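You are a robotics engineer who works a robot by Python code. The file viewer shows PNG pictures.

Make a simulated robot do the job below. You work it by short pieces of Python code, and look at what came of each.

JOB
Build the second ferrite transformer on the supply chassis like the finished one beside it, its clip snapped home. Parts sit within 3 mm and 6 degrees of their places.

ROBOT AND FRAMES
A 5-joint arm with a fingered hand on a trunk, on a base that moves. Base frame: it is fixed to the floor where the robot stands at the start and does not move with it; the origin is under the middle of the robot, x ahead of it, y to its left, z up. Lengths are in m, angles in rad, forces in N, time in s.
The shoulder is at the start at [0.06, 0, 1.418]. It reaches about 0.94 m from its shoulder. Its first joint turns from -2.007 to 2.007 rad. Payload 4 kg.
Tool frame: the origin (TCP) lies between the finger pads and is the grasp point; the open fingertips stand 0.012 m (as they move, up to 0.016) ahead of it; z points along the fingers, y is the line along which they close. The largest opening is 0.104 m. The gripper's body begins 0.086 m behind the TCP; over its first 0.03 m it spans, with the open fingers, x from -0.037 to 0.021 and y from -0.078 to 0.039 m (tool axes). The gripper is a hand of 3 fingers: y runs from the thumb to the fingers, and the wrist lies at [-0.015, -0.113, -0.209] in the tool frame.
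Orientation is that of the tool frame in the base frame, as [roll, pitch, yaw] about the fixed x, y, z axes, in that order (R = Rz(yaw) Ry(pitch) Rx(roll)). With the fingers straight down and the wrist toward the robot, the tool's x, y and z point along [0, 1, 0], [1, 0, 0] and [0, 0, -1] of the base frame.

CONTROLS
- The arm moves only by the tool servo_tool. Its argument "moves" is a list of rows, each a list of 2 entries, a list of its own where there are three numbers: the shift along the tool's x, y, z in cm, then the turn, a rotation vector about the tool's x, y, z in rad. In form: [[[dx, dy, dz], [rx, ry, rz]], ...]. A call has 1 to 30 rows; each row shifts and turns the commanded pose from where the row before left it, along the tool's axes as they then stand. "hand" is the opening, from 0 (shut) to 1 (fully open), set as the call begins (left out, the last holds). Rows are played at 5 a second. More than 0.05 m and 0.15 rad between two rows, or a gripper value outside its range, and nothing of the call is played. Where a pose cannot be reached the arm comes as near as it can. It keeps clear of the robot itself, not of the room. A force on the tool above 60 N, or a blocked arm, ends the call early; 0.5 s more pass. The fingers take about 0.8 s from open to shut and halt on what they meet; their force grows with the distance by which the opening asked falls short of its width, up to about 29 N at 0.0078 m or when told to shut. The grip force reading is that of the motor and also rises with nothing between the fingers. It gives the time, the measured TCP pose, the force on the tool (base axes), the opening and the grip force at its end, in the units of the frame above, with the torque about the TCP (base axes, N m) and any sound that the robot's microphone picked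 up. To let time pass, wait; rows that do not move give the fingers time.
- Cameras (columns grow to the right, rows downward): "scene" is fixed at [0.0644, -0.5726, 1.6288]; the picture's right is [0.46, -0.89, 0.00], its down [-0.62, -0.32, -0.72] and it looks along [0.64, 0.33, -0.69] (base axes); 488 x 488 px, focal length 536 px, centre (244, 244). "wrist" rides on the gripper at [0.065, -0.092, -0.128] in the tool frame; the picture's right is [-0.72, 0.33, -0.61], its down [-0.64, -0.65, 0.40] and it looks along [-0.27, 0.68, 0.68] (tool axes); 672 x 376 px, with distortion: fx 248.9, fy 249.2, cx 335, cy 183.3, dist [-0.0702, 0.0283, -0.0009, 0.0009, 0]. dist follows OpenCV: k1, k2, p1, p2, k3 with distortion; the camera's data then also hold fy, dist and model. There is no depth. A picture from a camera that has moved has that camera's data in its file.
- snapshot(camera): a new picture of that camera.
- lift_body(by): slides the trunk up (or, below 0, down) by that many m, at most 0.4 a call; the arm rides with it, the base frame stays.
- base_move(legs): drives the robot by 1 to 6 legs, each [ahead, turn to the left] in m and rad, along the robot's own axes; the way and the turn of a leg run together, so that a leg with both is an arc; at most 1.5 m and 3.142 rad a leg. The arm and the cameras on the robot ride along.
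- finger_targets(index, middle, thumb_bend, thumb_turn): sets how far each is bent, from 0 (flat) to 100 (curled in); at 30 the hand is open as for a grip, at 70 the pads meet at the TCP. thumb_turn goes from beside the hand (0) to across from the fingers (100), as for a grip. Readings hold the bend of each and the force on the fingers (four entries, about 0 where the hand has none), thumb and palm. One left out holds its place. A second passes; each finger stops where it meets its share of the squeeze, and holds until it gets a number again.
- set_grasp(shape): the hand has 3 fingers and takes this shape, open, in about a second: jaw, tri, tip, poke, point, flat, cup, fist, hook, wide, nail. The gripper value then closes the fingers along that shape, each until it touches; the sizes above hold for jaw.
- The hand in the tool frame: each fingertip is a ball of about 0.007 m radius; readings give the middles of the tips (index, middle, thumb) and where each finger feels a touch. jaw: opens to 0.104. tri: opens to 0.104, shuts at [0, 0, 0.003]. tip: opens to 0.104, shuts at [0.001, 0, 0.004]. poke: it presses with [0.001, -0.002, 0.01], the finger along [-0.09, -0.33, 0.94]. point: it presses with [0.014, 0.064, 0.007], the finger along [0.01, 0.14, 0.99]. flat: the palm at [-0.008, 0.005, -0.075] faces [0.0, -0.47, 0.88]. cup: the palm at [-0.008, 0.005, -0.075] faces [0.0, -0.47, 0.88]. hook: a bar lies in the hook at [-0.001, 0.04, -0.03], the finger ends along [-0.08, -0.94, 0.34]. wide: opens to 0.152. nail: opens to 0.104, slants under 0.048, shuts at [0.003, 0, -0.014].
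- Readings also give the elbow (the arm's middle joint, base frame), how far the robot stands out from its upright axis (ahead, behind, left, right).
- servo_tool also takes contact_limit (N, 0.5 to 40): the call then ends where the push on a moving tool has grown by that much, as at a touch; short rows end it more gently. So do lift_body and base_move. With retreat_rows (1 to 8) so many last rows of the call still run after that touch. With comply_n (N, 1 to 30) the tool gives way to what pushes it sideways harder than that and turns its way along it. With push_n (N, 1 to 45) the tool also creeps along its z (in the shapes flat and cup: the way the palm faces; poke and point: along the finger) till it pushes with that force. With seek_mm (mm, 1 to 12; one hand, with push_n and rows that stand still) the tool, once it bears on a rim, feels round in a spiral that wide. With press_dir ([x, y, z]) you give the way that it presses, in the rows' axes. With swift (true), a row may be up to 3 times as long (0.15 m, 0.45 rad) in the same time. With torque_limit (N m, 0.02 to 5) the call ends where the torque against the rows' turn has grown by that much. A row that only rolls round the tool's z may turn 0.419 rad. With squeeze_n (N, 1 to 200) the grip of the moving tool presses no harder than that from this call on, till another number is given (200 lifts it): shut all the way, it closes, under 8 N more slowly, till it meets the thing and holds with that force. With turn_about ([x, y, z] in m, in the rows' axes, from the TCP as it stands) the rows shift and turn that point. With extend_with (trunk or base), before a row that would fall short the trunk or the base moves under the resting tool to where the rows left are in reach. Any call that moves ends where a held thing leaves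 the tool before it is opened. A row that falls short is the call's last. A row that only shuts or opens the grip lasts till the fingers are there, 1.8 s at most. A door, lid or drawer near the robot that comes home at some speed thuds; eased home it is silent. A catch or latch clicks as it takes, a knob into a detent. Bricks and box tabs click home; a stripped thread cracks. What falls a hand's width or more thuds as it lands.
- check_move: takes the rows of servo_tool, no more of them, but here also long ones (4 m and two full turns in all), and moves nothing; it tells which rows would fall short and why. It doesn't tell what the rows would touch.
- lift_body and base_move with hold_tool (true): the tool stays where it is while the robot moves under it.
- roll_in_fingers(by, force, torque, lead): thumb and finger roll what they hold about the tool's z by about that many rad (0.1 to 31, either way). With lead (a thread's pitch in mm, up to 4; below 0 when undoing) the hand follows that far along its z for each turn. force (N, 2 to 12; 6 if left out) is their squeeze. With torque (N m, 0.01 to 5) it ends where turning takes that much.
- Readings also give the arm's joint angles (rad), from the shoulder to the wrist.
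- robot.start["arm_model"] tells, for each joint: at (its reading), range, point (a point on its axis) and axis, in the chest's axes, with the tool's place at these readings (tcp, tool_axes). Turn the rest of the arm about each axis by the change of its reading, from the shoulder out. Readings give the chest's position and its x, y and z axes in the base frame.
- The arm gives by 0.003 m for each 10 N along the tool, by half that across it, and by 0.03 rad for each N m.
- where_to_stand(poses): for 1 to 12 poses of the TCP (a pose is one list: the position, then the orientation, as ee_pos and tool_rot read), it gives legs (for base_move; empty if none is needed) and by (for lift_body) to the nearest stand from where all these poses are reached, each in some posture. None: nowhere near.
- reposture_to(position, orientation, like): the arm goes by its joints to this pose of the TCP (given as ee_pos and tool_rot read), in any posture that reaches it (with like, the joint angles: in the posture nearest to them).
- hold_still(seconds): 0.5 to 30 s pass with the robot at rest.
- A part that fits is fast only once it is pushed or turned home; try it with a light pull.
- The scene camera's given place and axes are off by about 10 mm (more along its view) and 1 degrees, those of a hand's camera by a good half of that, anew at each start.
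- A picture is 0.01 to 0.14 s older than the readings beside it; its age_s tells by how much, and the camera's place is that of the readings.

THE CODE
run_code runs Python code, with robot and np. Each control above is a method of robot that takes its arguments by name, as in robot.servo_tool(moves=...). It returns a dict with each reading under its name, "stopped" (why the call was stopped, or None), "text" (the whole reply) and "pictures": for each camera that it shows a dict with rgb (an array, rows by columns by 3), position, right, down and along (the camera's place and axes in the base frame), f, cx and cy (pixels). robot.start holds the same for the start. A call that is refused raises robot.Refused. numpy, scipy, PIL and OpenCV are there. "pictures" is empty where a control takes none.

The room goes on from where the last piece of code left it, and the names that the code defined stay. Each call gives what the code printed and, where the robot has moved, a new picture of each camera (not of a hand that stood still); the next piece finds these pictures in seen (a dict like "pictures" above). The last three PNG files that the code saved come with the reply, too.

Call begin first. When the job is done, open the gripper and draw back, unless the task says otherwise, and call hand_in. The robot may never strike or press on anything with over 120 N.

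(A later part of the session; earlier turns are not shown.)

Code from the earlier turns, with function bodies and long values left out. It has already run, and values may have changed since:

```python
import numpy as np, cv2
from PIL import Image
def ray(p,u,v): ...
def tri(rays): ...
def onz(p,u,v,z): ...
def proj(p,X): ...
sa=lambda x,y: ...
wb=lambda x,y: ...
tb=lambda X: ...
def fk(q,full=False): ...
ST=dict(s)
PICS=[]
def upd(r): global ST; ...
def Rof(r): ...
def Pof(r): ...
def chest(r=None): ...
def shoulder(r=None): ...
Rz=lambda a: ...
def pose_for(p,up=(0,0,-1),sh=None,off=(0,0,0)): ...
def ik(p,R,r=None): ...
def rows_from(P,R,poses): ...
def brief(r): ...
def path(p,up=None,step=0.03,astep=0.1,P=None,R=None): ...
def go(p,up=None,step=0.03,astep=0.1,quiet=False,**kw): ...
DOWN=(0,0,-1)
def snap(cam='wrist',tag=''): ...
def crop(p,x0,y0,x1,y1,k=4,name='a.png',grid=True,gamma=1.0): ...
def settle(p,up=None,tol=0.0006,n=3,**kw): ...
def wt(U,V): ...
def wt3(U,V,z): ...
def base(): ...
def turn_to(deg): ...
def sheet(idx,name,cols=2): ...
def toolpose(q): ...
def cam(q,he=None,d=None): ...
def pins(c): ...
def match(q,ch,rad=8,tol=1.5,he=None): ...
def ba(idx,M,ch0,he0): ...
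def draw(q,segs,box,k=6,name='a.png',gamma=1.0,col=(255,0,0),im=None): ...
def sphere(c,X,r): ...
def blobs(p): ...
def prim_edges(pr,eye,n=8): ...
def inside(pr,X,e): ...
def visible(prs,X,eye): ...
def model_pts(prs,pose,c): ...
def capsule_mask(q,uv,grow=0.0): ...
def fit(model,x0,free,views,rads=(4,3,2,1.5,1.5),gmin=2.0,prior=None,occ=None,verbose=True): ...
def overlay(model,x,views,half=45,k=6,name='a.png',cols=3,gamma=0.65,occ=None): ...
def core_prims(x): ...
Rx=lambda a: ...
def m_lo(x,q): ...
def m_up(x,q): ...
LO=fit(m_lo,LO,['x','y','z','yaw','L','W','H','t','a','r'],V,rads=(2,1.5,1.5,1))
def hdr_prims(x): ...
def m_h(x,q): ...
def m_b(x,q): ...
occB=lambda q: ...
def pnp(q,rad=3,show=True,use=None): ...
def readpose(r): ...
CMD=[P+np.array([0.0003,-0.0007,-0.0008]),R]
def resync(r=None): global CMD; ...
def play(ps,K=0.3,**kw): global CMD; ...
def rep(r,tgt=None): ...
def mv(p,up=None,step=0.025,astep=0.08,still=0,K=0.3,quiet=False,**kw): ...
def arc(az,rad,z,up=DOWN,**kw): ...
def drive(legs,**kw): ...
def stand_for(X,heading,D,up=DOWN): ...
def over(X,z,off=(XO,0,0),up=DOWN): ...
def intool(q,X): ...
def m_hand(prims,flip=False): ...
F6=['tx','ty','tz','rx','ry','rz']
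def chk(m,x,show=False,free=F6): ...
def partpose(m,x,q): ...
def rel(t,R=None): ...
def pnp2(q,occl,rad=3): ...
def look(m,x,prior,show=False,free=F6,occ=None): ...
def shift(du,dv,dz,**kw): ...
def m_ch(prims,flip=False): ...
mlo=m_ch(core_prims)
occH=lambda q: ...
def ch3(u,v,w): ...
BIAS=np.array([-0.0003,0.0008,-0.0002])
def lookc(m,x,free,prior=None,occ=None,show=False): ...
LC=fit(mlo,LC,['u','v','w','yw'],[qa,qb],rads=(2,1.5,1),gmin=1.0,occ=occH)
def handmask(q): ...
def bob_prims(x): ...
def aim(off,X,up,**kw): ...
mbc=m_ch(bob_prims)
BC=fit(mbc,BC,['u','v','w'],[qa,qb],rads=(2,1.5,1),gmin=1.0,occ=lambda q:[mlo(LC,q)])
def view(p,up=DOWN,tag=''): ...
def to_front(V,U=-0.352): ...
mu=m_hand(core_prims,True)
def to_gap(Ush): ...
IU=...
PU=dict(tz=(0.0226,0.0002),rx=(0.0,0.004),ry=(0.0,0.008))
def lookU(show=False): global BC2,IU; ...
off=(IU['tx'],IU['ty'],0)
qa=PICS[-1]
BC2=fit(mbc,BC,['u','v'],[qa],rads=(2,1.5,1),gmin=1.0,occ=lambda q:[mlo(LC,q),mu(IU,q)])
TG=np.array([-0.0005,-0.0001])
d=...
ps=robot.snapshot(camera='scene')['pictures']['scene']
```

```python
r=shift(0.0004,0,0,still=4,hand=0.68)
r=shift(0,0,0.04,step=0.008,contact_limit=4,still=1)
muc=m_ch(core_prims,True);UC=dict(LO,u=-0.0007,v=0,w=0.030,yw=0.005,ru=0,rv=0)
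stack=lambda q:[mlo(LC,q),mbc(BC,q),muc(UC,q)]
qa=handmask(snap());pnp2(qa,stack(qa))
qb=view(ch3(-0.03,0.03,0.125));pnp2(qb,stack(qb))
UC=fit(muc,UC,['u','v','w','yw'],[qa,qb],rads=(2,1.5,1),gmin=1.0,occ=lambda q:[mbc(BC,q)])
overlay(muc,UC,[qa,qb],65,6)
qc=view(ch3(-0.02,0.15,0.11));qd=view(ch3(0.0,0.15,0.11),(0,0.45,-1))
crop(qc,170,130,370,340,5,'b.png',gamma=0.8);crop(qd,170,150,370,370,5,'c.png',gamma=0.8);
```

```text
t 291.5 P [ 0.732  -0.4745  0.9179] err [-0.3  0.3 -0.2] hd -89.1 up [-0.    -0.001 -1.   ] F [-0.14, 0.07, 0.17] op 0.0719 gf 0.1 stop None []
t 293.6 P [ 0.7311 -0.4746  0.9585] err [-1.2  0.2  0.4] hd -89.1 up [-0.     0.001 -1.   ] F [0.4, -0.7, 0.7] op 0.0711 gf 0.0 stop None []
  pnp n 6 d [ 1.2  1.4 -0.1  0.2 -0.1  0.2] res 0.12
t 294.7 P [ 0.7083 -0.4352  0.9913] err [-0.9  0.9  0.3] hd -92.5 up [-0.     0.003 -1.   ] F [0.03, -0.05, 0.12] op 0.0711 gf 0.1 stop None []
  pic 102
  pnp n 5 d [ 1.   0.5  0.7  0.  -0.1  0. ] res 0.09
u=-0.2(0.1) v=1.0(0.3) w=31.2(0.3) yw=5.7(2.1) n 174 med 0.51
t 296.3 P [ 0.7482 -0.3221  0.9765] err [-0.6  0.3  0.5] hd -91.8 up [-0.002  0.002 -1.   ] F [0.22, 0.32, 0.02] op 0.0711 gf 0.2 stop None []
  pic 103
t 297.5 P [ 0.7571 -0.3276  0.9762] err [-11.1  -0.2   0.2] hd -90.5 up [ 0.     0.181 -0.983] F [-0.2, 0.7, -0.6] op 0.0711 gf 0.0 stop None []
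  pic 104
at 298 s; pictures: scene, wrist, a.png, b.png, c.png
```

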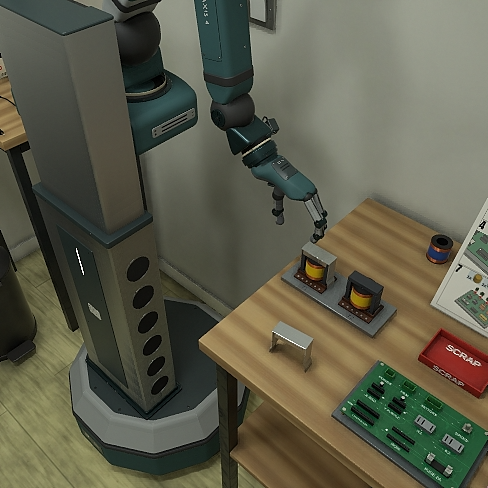

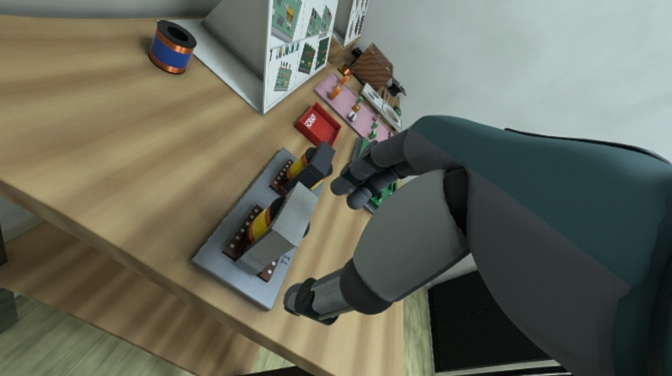

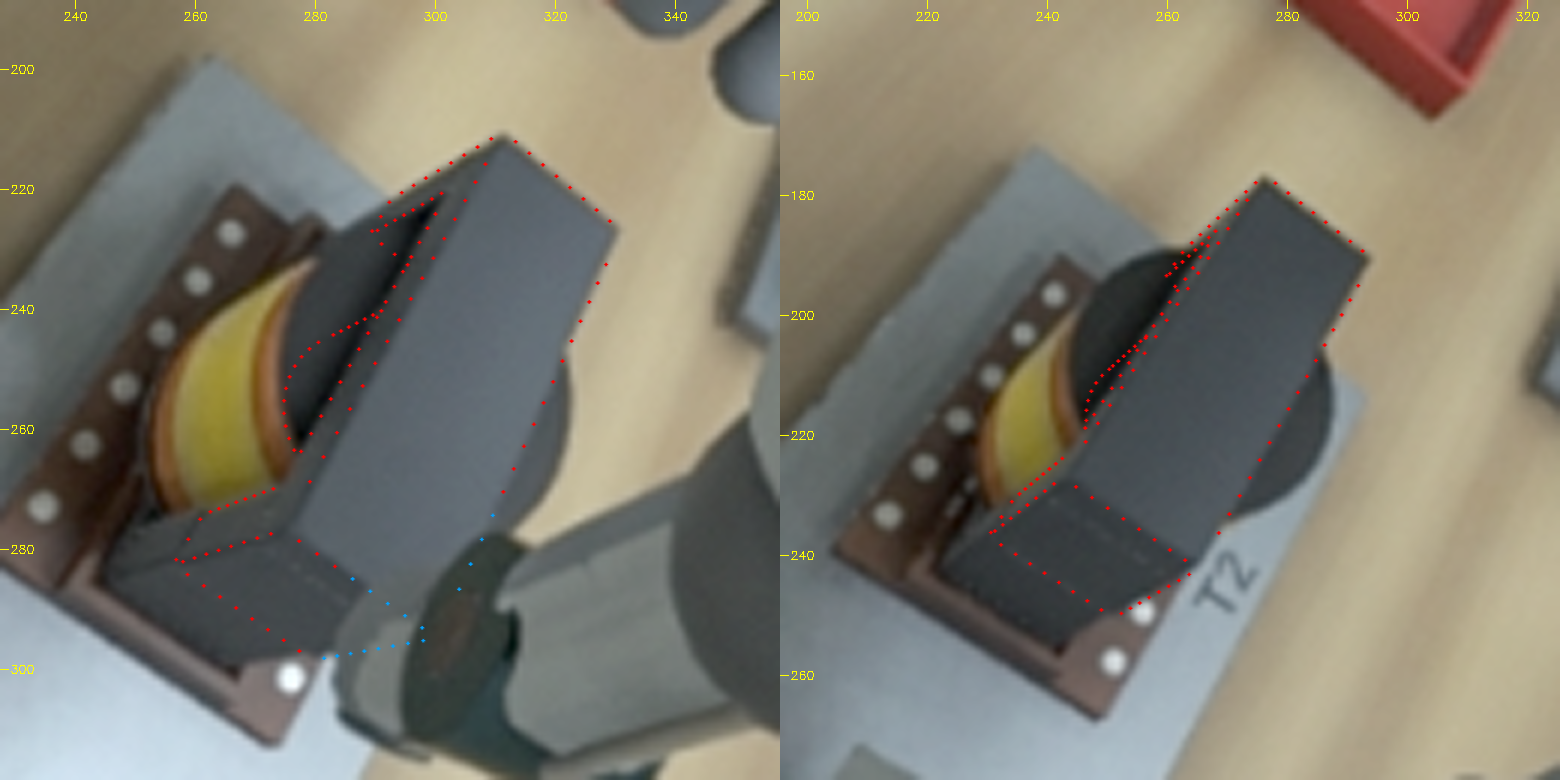

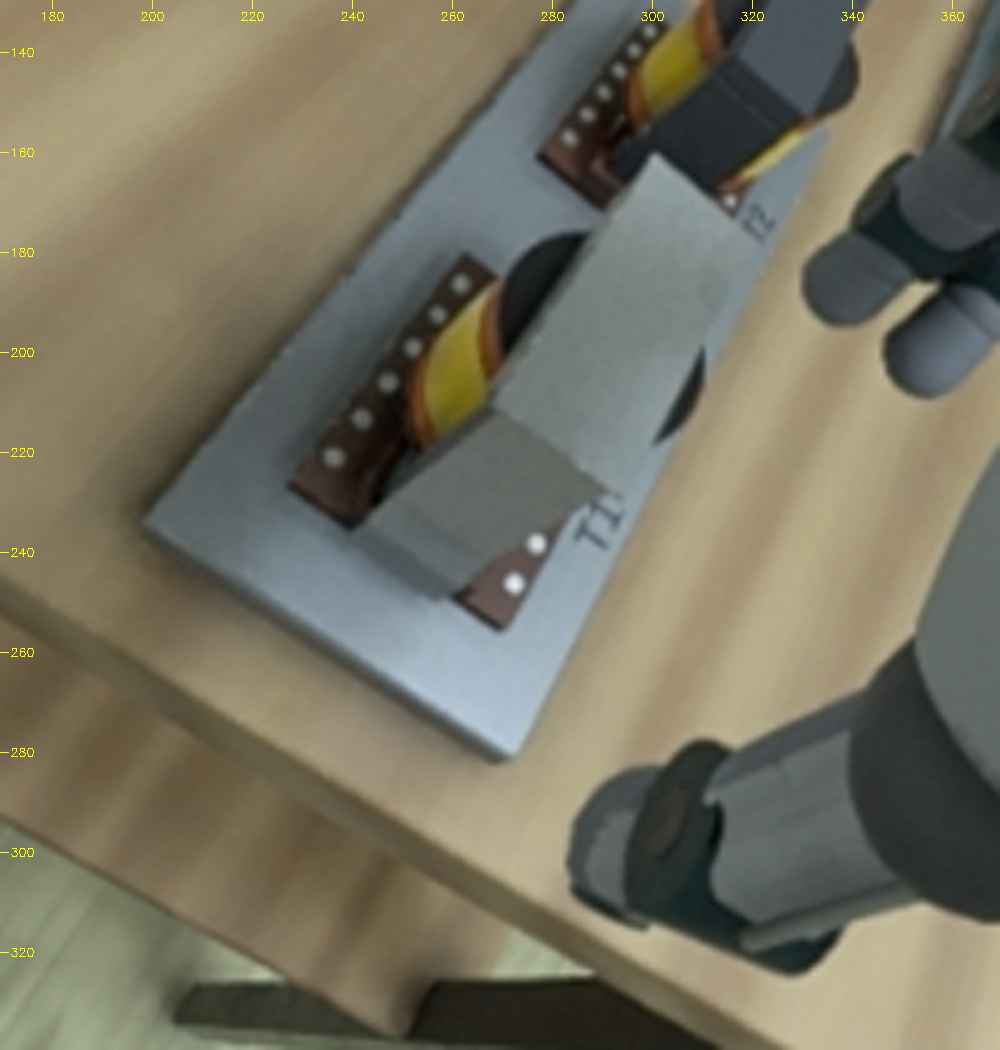

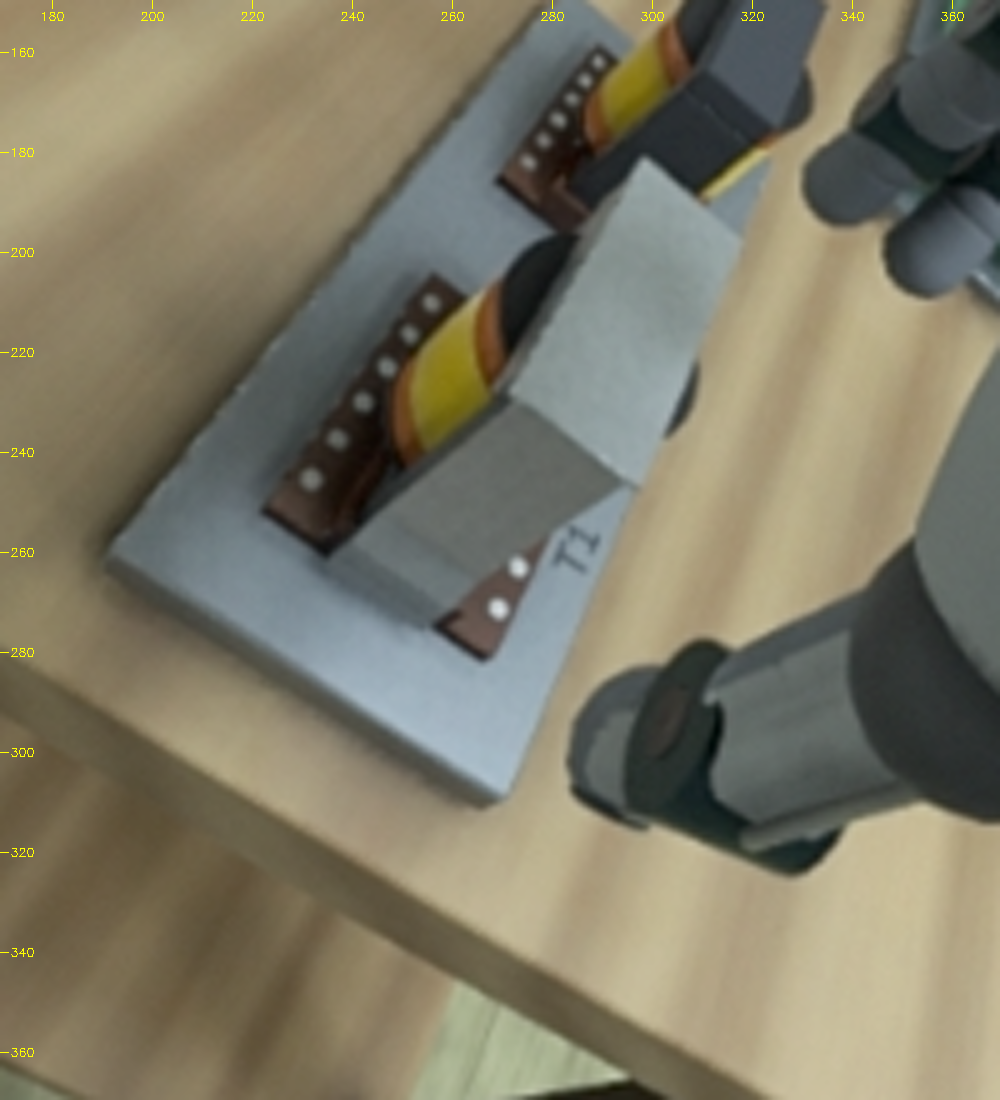

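```python
resync();mv(ch3(-0.03,0.10,0.15),DOWN)
for i in (103,104): pnp(PICS[i],3)
def clip_prims(x):
    # origin: middle of the top face; long axis = local x
    L,W,Ls,hs,Wl=[x[k] for k in('L','W','Ls','hs','Wl')]
    prof=[(L/2,0),(x['y1'],-x['d1']),(x['y2'],-x['d2']),(x['y3'],-x['d3'])]
    ps=[('B',[-L/2,-W/2,-0.0008],[L/2,W/2,0])]
    for s_ in(-1,1):
        ps+=[('B',[-Ls/2,min(s_*W/2,s_*(W/2-.001)),-hs],[Ls/2,max(s_*W/2,s_*(W/2-.001)),0]),
             ('B',[min(s_*L/2,s_*(L/2-.0012)),-Wl/2,-x['d1']],[max(s_*L/2,s_*(L/2-.0012)),Wl/2,0]),
             ('l',[-L/2,s_*W/2,0],[L/2,s_*W/2,0],20),('l',[s_*L/2,-W/2,0],[s_*L/2,W/2,0],12),('l',[-Ls/2,s_*W/2,-hs],[Ls/2,s_*W/2,-hs],12)]
        for t_ in(-1,1):
            ps.append(('l',[t_*Ls/2,s_*W/2,-0.001],[t_*Ls/2,s_*W/2,-hs],4))
            for j in range(3): ps.append(('l',[s_*prof[j][0],t_*Wl/2,prof[j][1]],[s_*prof[j+1][0],t_*Wl/2,prof[j+1][1]],(14,4,2)[j]))
        for j in(1,2,3): ps.append(('l',[s_*prof[j][0],-Wl/2,prof[j][1]],[s_*prof[j][0],Wl/2,prof[j][1]],8))
    return ps
mcl=m_ch(clip_prims)
C1=dict(u=0,v=0.104,w=0.0615,yw=0,L=0.063,W=0.026,Ls=0.052,hs=0.009,Wl=0.022,y1=0.0315,d1=0.048,y2=0.0345,d2=0.058,y3=0.036,d3=0.062)
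T1occ=lambda q:[mlo(dict(LC,u=0,v=0.1038),q),muc(dict(UC,u=0,v=0.1038,w=0.0298),q),mbc(dict(BC,u=0,v=0.1038),q)]
V=[PICS[i] for i in (2,9,10,13,14,16,103,104,1,3)]
C1=fit(mcl,C1,['u','v','w','yw','L','W','Ls','hs'],V,rads=(3,2,1.5),gmin=1.5,occ=T1occ)
C1=fit(mcl,C1,['u','v','w','yw','L','W','Ls','hs','Wl','y1','d1','y2','d2','y3','d3'],V,rads=(2,1.5,1),gmin=1.0,occ=T1occ)
overlay(mcl,C1,V[:8],85,4,cols=3)
```

```text
t 298.5 P [ 0.7265 -0.3693  1.017 ] err [-0.2 -1.   1. ] hd -92.8 up [-0.001 -0.005 -1.   ] F [0.8, 0.3, 0.7] op 0.071 gf 0.1 stop None []
  pnp n 6 d [-0.   1.1  0.4  0.3  0.   0.7] res 0.11
  pnp n 7 d [-0.2  1.5  0.3  0.4  0.1  0.9] res 0.1
u=0.1(0.0) v=103.8(0.0) w=63.7(0.0) yw=-0.1(0.8) L=63.9(0.0) W=26.6(0.0) Ls=52.0(0.1) hs=10.4(0.1) n 1192 med 0.66
u=0.1(0.0) v=103.8(0.0) w=63.7(0.0) yw=2.1(0.9) L=63.8(0.0) W=26.6(0.0) Ls=52.0(0.1) hs=10.4(0.1) Wl=22.1(0.1) y1=29.6(0.1) d1=46.2(0.3) y2=35.4(0.1) d2=58.0(0.2) y3=35.4(0.1) d3=58.1(0.2) n 1220 med 0.57
at 299 s; pictures: scene, wrist
```

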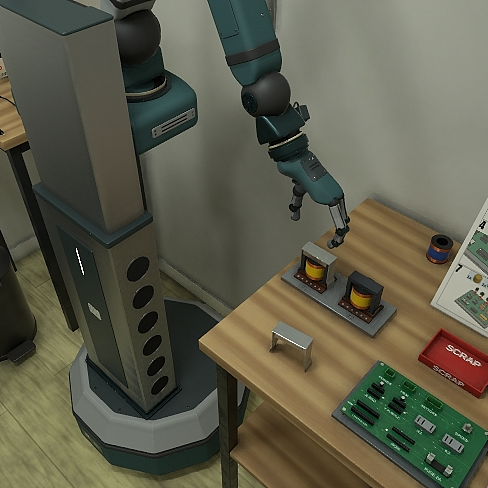

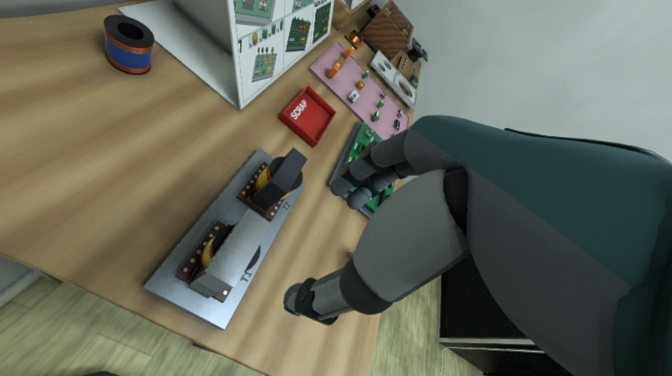

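```python
overlay(mcl,C1,[V[0],V[1],V[4],V[5]],85,4,'a.png',cols=2)
def m_cw(x,q): return clip_prims(x),(np.array([x['x'],x['y'],x['z']]),Rz(x['yaw']))
X,e=tri([ray(cam(PICS[78]),272,196),ray(cam(PICS[79]),247,226),ray(cam(PICS[4]),272,186)]);print(X,e)
CW=dict(C1,x=X[0],y=X[1],z=X[2],yaw=np.radians(-97),y1=0.0315,d1=0.05,y2=0.034,d2=0.06,y3=0.036,d3=0.065)
V2=[PICS[i] for i in (4,7,78,79,3)]
for i in (78,79): PICS[i]['d']=np.r_[BIAS,0,0,0]
CW=fit(m_cw,CW,['x','y','z','yaw'],V2,rads=(4,3,2,1.5),gmin=1.5)
overlay(m_cw,CW,V2[:4],70,5,'b.png',cols=2)
```

```text
[ 0.5742 -0.401   0.9121] [0.0011507886952303338, 0.0010791654509055646, 0.00015577901814331152]
x=574.3(0.0) y=-400.7(0.0) z=913.9(0.1) yaw=-1687.7(1.3) n 653 med 1.19
at 299 s; pictures: a.png, b.png
```

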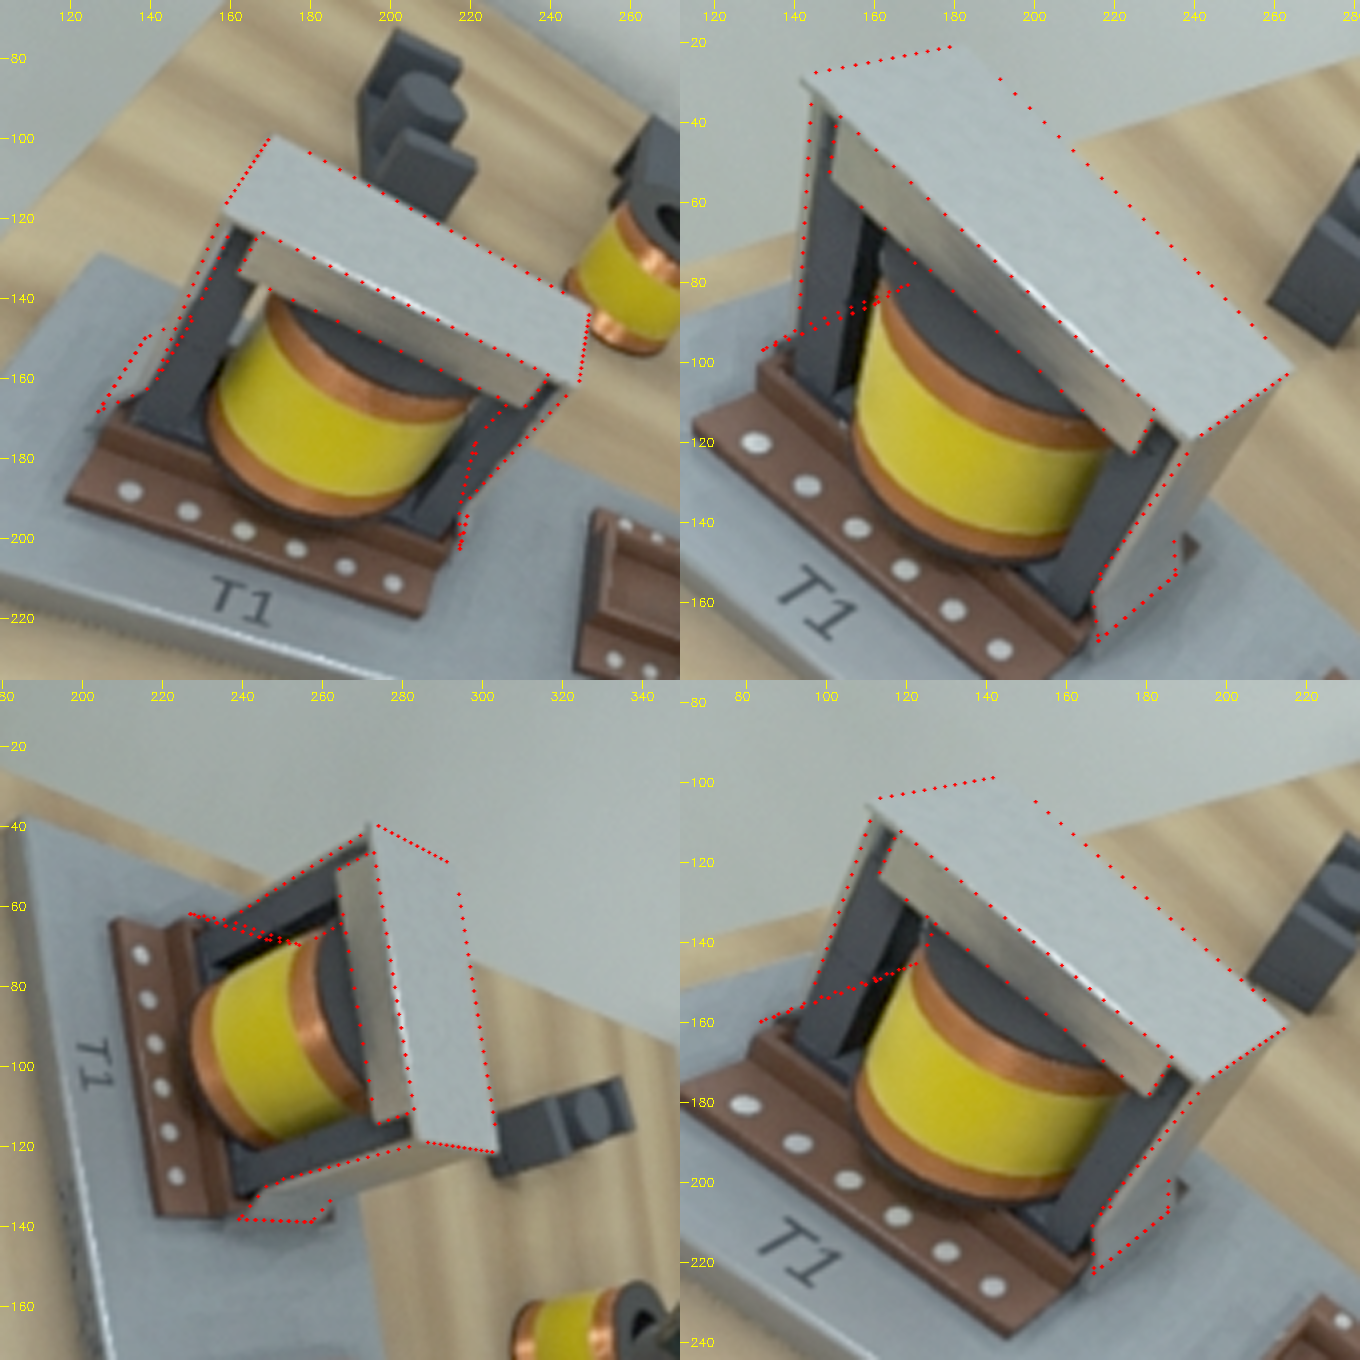

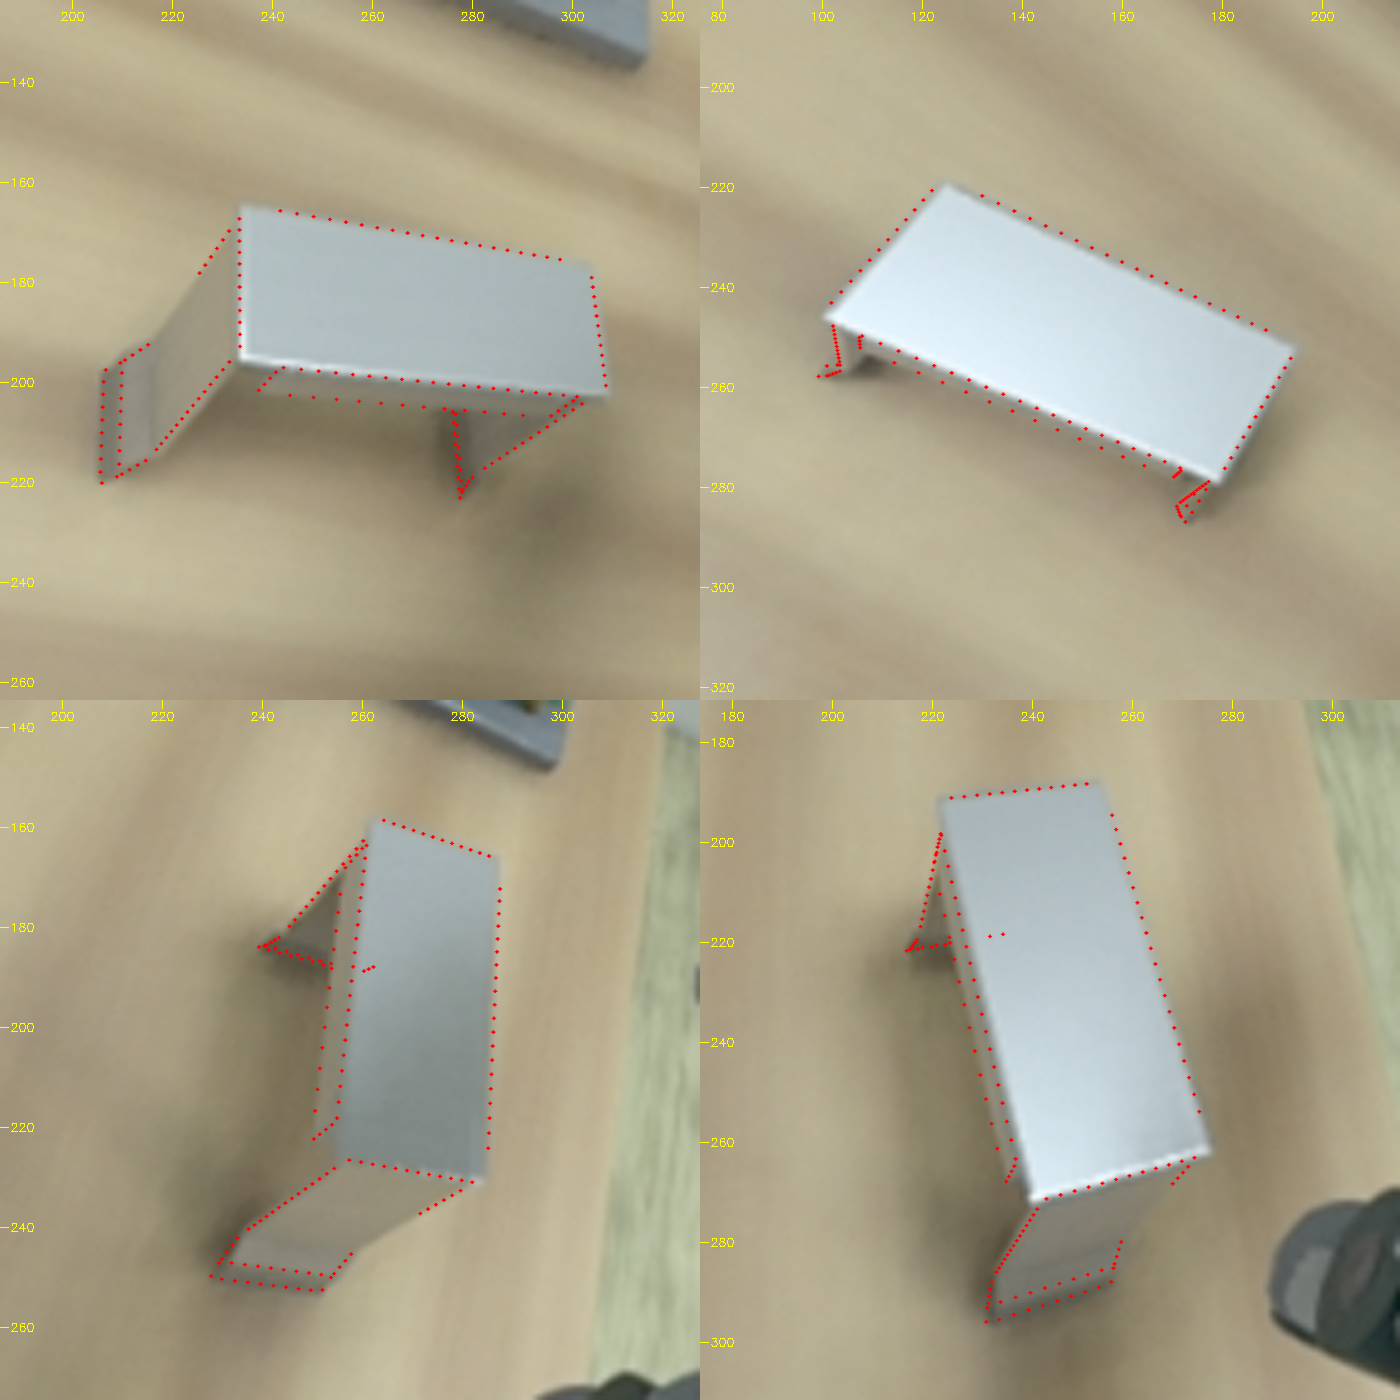

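```python
C1.update(y1=0.0315,d1=0.05,y2=0.034,d2=0.06,y3=0.036,d3=0.0652)
CW.update({k:C1[k] for k in('y1','d1','y2','d2','y3','d3')})
arc(-90,0.45,1.03)
cl=[CW['x'],CW['y']]
sh=stand_for(cl,CW['yaw']+0.01,0.535);print(tb(sh))
drive([[tb(sh)[0]-tb(shoulder())[0],0]])
print(tb(shoulder()),np.arctan2(*pose_for([*cl,0.91])[1][[1,0],1]),CW['yaw'])
mv(over(cl,0.985)-BIAS,DOWN,hand=0.80)
mv(over(cl,0.95)-BIAS,DOWN,step=0.01,still=2)
q=handmask(snap());CW2=fit(m_cw,CW,['x','y','yaw'],[q],rads=(3,2,1.5,1),gmin=1.5)
overlay(m_cw,CW2,[q],80,6)
```

```text
t 299.2 P [ 0.7328 -0.3572  1.029 ] err [ 0.2  1.  -1. ] hd -92.3 up [-0.002 -0.002 -1.   ] F [-0.3, 0.1, -0.2] op 0.071 gf 0.0 stop None []
[-0.0098  0.3816]
base [-0.0673  0.3881] 0.26 stop None op 0.071 gf 0.0
[-0.0123  0.3872] -1.6746231837260925 -1.687659815038175
t 302.9 P [ 0.576  -0.4007  0.9865] err [-0.6  1.   1.3] hd -81.4 up [-0.001 -0.006 -1.   ] F [1.1, -0.9, 0.5] op 0.0828 gf 0.0 stop None []
t 304.3 P [ 0.5785 -0.402   0.9508] err [ 1.9 -0.2  0.6] hd -81.4 up [ 0.002 -0.005 -1.   ] F [0.29, -0.28, -0.09] op 0.0828 gf 0.0 stop None []
x=574.4(0.1) y=-401.2(0.1) yaw=-1671.2(2.3) n 130 med 0.74
at 304 s; pictures: scene, wrist, a.png
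```

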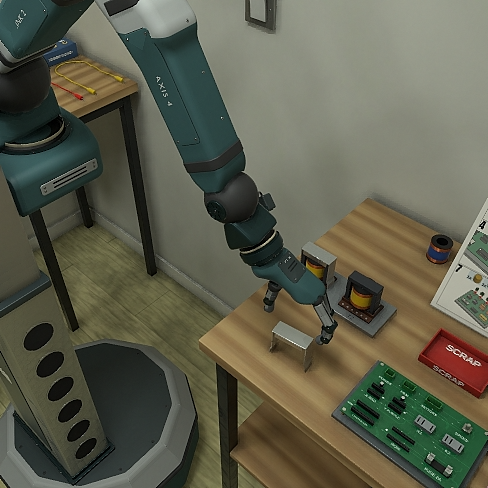

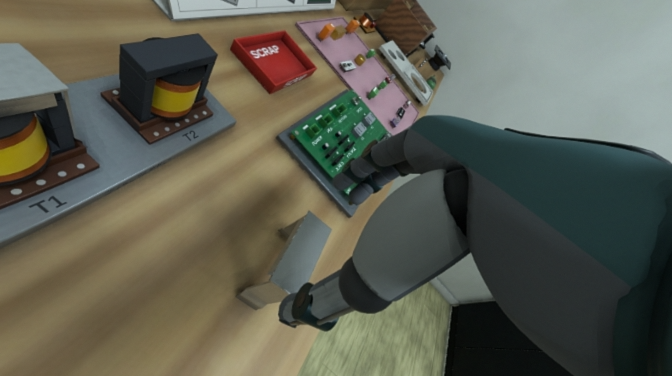

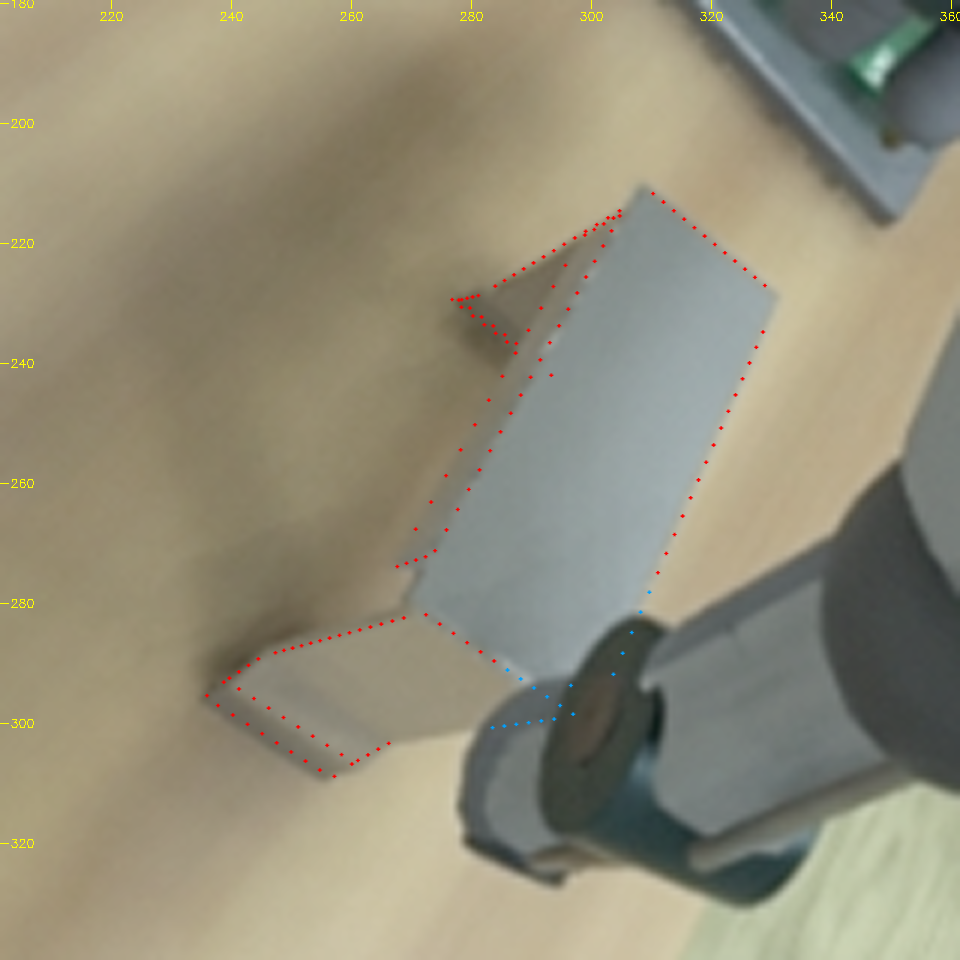

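```python
qk=q
mv(over([0.5744,-0.4012],0.9085,off=(-0.0020,-0.0008,0)),DOWN,step=0.006,contact_limit=2.5,still=2)
q=handmask(snap())
CW2=fit(m_cw,CW2,['x','y','z','yaw'],[q],rads=(3,2,1.5,1),gmin=1.5,prior=dict(z=(0.9137,0.0005)))
print('clip in tool',1e3*intool(q,[CW2['x'],CW2['y'],CW2['z']]),ST['fingertips'])
overlay(m_cw,CW2,[q],80,6)
```

```text
t 306.9 P [ 0.5763 -0.4025  0.9087] err [-0.  -0.3  0.2] hd -81.6 up [ 0.002  0.003 -1.   ] F [0.24, 0.05, 0.13] op 0.0828 gf 0.0 stop None []
x=574.5(0.2) y=-400.6(0.3) z=915.0(0.3) yaw=-1675.2(2.9) n 115 med 0.59
clip in tool [-2.4834 -2.0037 -6.3188] [[0.006, 0.0485, 0.0038], [-0.0107, 0.048, 0.0026], [0.0, -0.0495, 0.0028]]
at 307 s; pictures: scene, wrist, a.png
```

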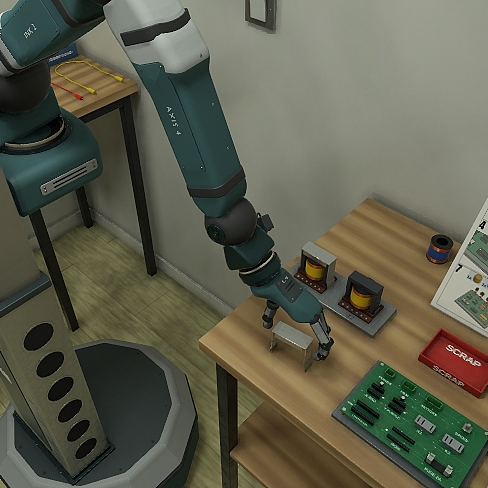

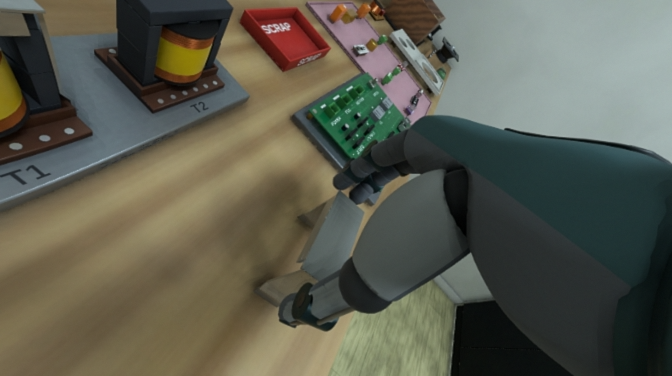

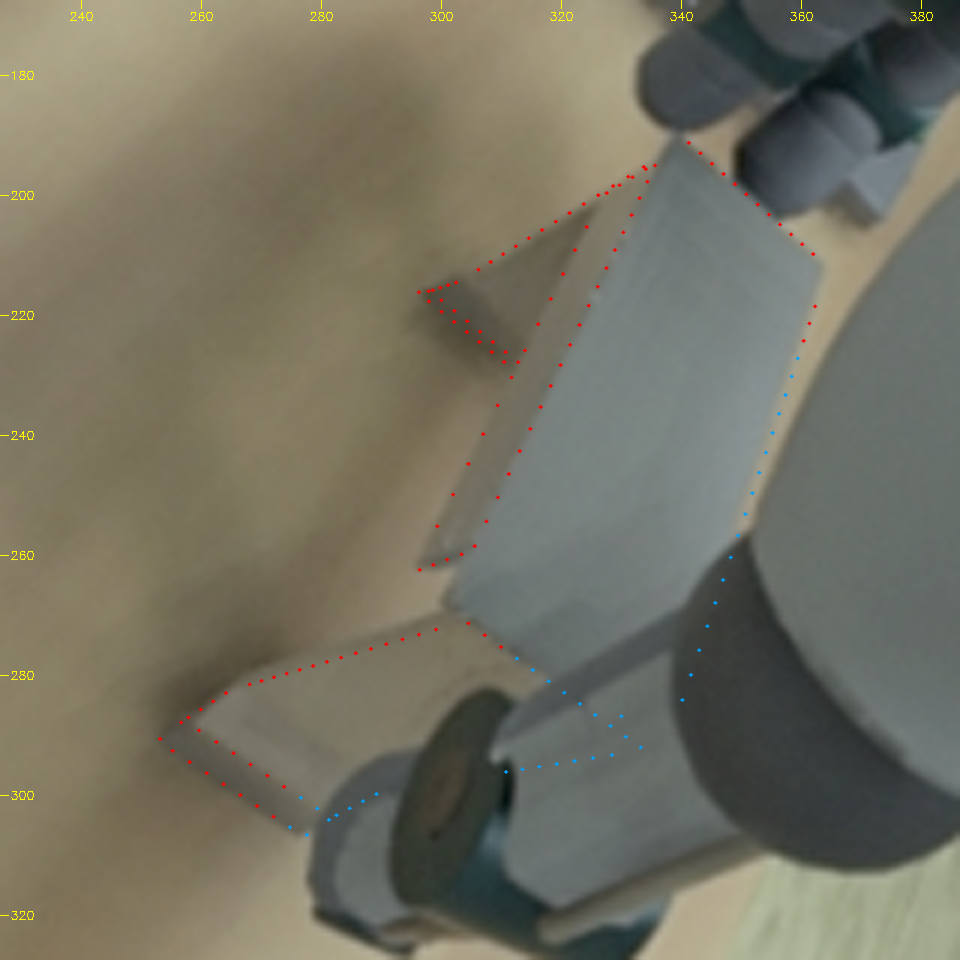

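```python
q0=q
mv(CMD[0]+CMD[1]@np.array([-0.0006,-0.0005,0]),DOWN,still=1,K=0)
r=mv(CMD[0],DOWN,still=7,hand=0.0,squeeze_n=9);print(r['finger forces'],r['touch'])
mc=m_hand(clip_prims)
IC=dict(C1,tx=-0.002,ty=-0.001,tz=-0.0058,rx=0,ry=0,rz=0.0)
IC=chk(mc,IC);q1=PICS[-1];tz0=IC['tz']
for i in range(3):
    r=mv(CMD[0]+[0,0,0.002],DOWN,still=2,K=0.1);IC=chk(mc,IC)
if abs(IC['tz']-tz0)<0.0015:
    mv(CMD[0]+[0,0,0.02],DOWN,step=0.004,still=2);IC=chk(mc,IC)
overlay(mc,IC,[q1,PICS[-1]],70,6)
```

```text
t 307.4 P [ 0.5758 -0.4016  0.9082] err [ 0.   0.1 -0.4] hd -81.6 up [ 0.002  0.004 -1.   ] F [-0.3, 0.6, -0.2] op 0.0828 gf 0.0 stop None []
t 309.8 P [ 0.5758 -0.402   0.9083] err [ 0.  -0.3 -0.2] hd -81.6 up [ 0.002  0.003 -1.   ] F [-0.04, 0.18, 0.09] op 0.0582 gf 8.5 stop None []
[5.4, 3.6, 0.0, 0.0, 9.0, 0.1] [[0.0063, 0.0312, 0.0033], [-0.011, 0.0309, 0.0038], [0.0005, -0.0343, 0.0032]]
tx=-2.3(0.1) ty=0.3(0.3) tz=-6.6(0.3) rx=36.8(4.5) ry=21.1(3.8) rz=23.3(2.4) n 106 med 0.6
t 310.5 P [ 0.576  -0.4023  0.9094] err [ 0.2 -0.5 -1.1] hd -81.6 up [ 0.002  0.002 -1.   ] F [0.01, 0.42, -0.08] op 0.0582 gf 9.1 stop None []
tx=-2.3(0.1) ty=-0.1(0.3) tz=-6.7(0.3) rx=28.5(4.1) ry=30.6(4.5) rz=24.5(2.4) n 106 med 0.61
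t 311.4 P [ 0.5754 -0.4024  0.9122] err [-0.4 -0.5 -0.1] hd -81.6 up [ 0.002  0.003 -1.   ] F [0.1, 0.08, -0.15] op 0.0582 gf 9.0 stop None []
tx=-2.3(0.1) ty=-0.1(0.3) tz=-6.8(0.3) rx=30.1(4.4) ry=30.0(4.5) rz=25.5(2.4) n 117 med 0.61
t 312.1 P [ 0.5758 -0.4021  0.9141] err [ 0.1 -0.2 -0.3] hd -81.6 up [ 0.001  0.003 -1.   ] F [0.07, 0.31, -0.43] op 0.0582 gf 8.4 stop None []
tx=-2.3(0.1) ty=0.2(0.3) tz=-6.8(0.3) rx=39.5(4.8) ry=26.6(3.8) rz=25.3(2.3) n 113 med 0.53
t 313.8 P [ 0.575  -0.4017  0.9331] err [-0.7  0.2 -1.2] hd -81.6 up [ 0.002  0.003 -1.   ] F [-0.29, 0.12, -0.21] op 0.0582 gf 9.3 stop None []
tx=-2.4(0.1) ty=0.4(0.2) tz=-6.6(0.3) rx=42.6(3.7) ry=30.4(3.5) rz=24.1(2.1) n 109 med 0.59
at 314 s; pictures: scene, wrist, a.png
```

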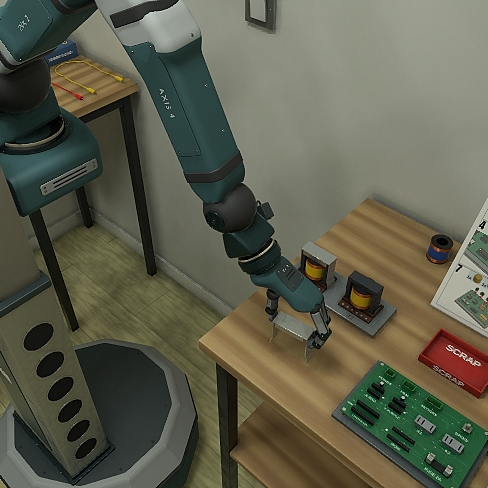

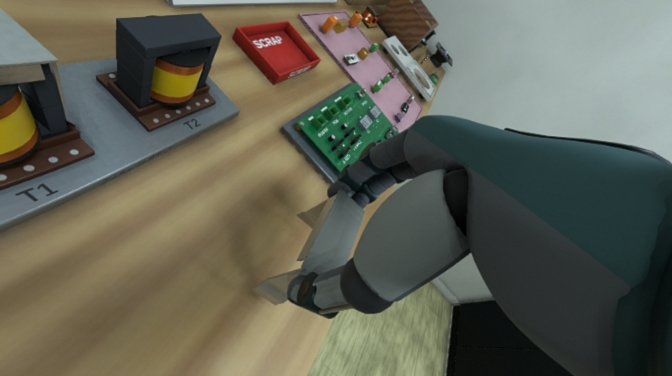

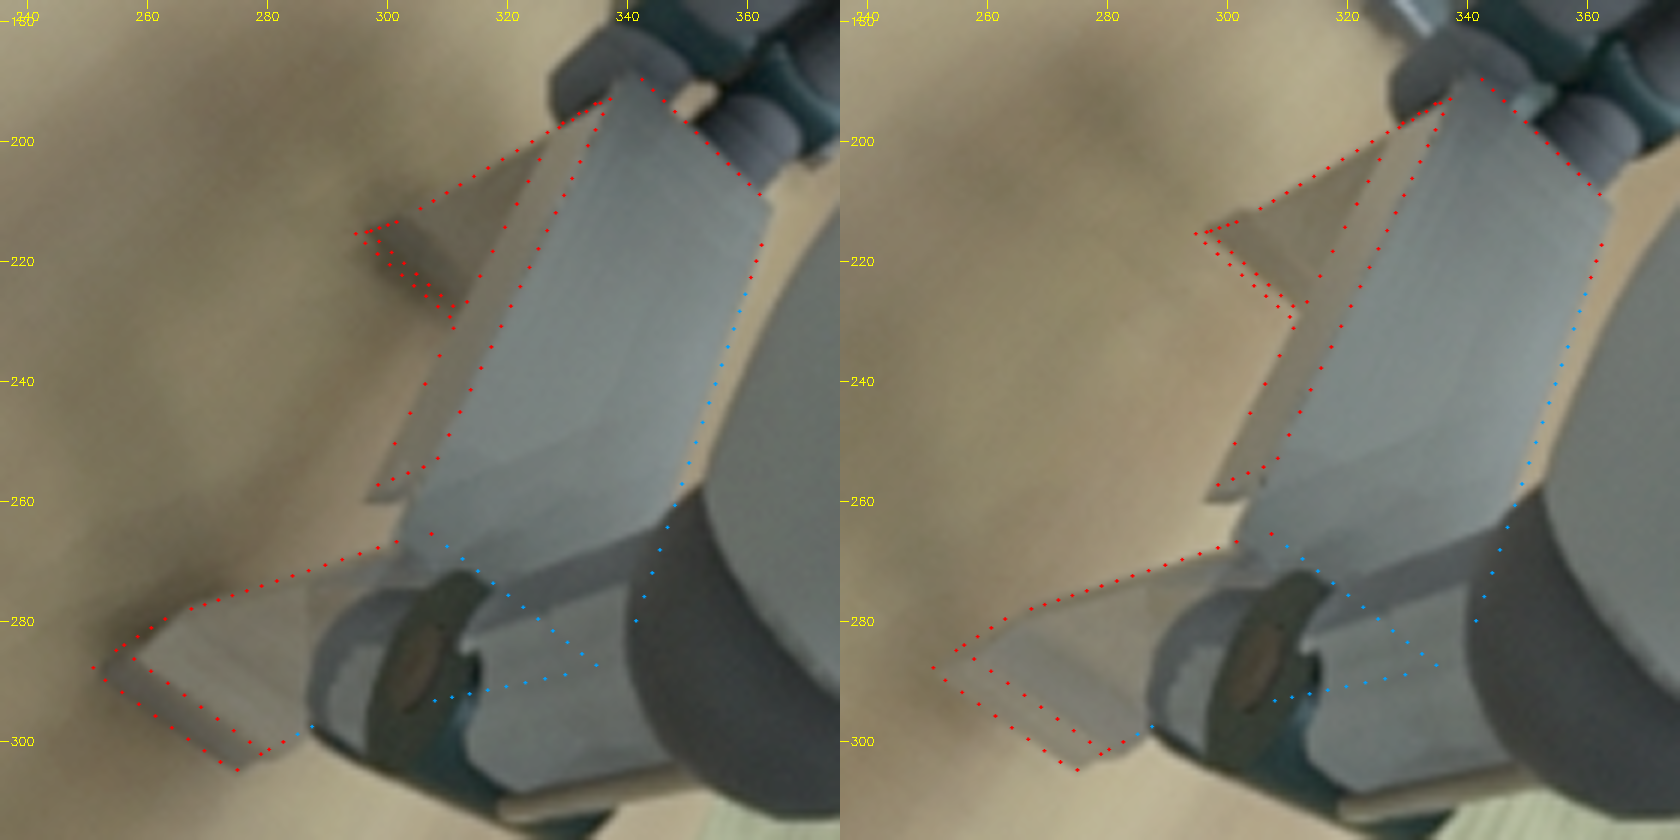

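```python
def clip_prims(x):
    L,W,Ls,hs,Wl=[x[k] for k in('L','W','Ls','hs','Wl')]
    prof=[(x['y0'],-0.001),(x['y1'],-x['d1']),(x['y2'],-x['d2']),(x['y3'],-x['d3'])]
    ps=[('B',[-L/2,-W/2,-0.0008],[L/2,W/2,0])]
    for s_ in(-1,1):
        yi=min(x['y0'],x['y1'])
        ps+=[('B',[-Ls/2,min(s_*W/2,s_*(W/2-.001)),-hs],[Ls/2,max(s_*W/2,s_*(W/2-.001)),0]),
             ('B',[min(s_*yi,s_*(yi-.0012)),-Wl/2,-x['d1']],[max(s_*yi,s_*(yi-.0012)),Wl/2,0]),
             ('l',[-L/2,s_*W/2,0],[L/2,s_*W/2,0],20),('l',[s_*L/2,-W/2,0],[s_*L/2,W/2,0],12),('l',[-Ls/2,s_*W/2,-hs],[Ls/2,s_*W/2,-hs],12)]
        for t_ in(-1,1):
            ps.append(('l',[t_*Ls/2,s_*W/2,-0.002],[t_*Ls/2,s_*W/2,-hs],5))
            for j in range(3): ps.append(('l',[s_*prof[j][0],t_*Wl/2,prof[j][1]],[s_*prof[j+1][0],t_*Wl/2,prof[j+1][1]],(14,4,2)[j]))
        for j in(2,3): ps.append(('l',[s_*prof[j][0],-Wl/2,prof[j][1]],[s_*prof[j][0],Wl/2,prof[j][1]],8))
    return ps
mc=m_hand(clip_prims);mcl=m_ch(clip_prims)
for q_ in (qk,q0):
    pnp(q_,3,use=np.arange(0,18))
V2=[PICS[i] for i in (4,7,78,79,3)]+[qk,q0]
def m_cv(x,q):
    n=[i for i,v in enumerate(V2) if v is q][0]
    return clip_prims(x),(np.array([x['x']+x[f'dx{n}'],x['y']+x[f'dy{n}'],x['z']+x[f'dz{n}']]),Rz(x['yaw']))
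X0=dict(CW,y0=0.032,yaw=-1.68,**{f'd{a}{n}':0.0 for a in'xyz' for n in range(7)})
fr=['x','y','z','yaw','L','W','Ls','hs','Wl','y0','y1','d1','y2','d2','y3','d3'];fd=[f'd{a}{n}' for a in'xyz' for n in range(7)]
X1=fit(m_cv,X0,fr+fd,V2,rads=(2,1.5,1.2,1),gmin=1.0,prior={k:(0,0.0006) for k in fd})
overlay(m_cv,X1,[V2[i] for i in(0,2,5,6)],70,5,'a.png',cols=2,gamma=1)
im=crop(PICS[-1],240,175,380,315,8,None);im=np.clip((im.astype(float)-50)*2.2,0,255).astype(np.uint8);Image.fromarray(im).save('b.png')
```

```text
pnp n 11 d [-0.4 -0.2 -0.1 -0.2  0.3  0.9] res 0.36
  pnp n 8 d [ 0.4 -0.4 -0.3 -0.1  0.2  1. ] res 0.35
x=574.5(0.4) y=-400.9(0.5) z=914.2(0.7) yaw=-1682.6(0.8) L=64.4(0.3) W=26.1(0.1) Ls=53.1(0.3) hs=11.3(0.2) Wl=22.9(0.1) y0=31.2(0.2) y1=30.8(0.2) d1=42.9(0.8) y2=35.0(0.2) d2=56.4(0.3) y3=36.3(0.2) d3=66.4(0.4) dx0=-0.4(0.6) dx1=0.9(0.5) dx2=-0.4(0.5) dx3=-1.1(0.4) dx4=0.2(0.5) dx5=0.1(0.4) dx6=0.3(0.4) dy0=0.3(0.4) dy1=-0.2(0.5) dy2=0.5(0.4) dy3=-0.5(0.4) dy4=-0.0(0.4) dy5=0.3(0.3) dy6=-0.4(0.3) dz0=0.3(0.5) dz1=-6.8(0.8) dz2=-0.7(0.5) dz3=-2.6(0.6) dz4=0.0(0.4) dz5=0.8(0.5) dz6=-0.0(0.4) n 974 med 0.47
at 314 s; pictures: a.png, b.png
```

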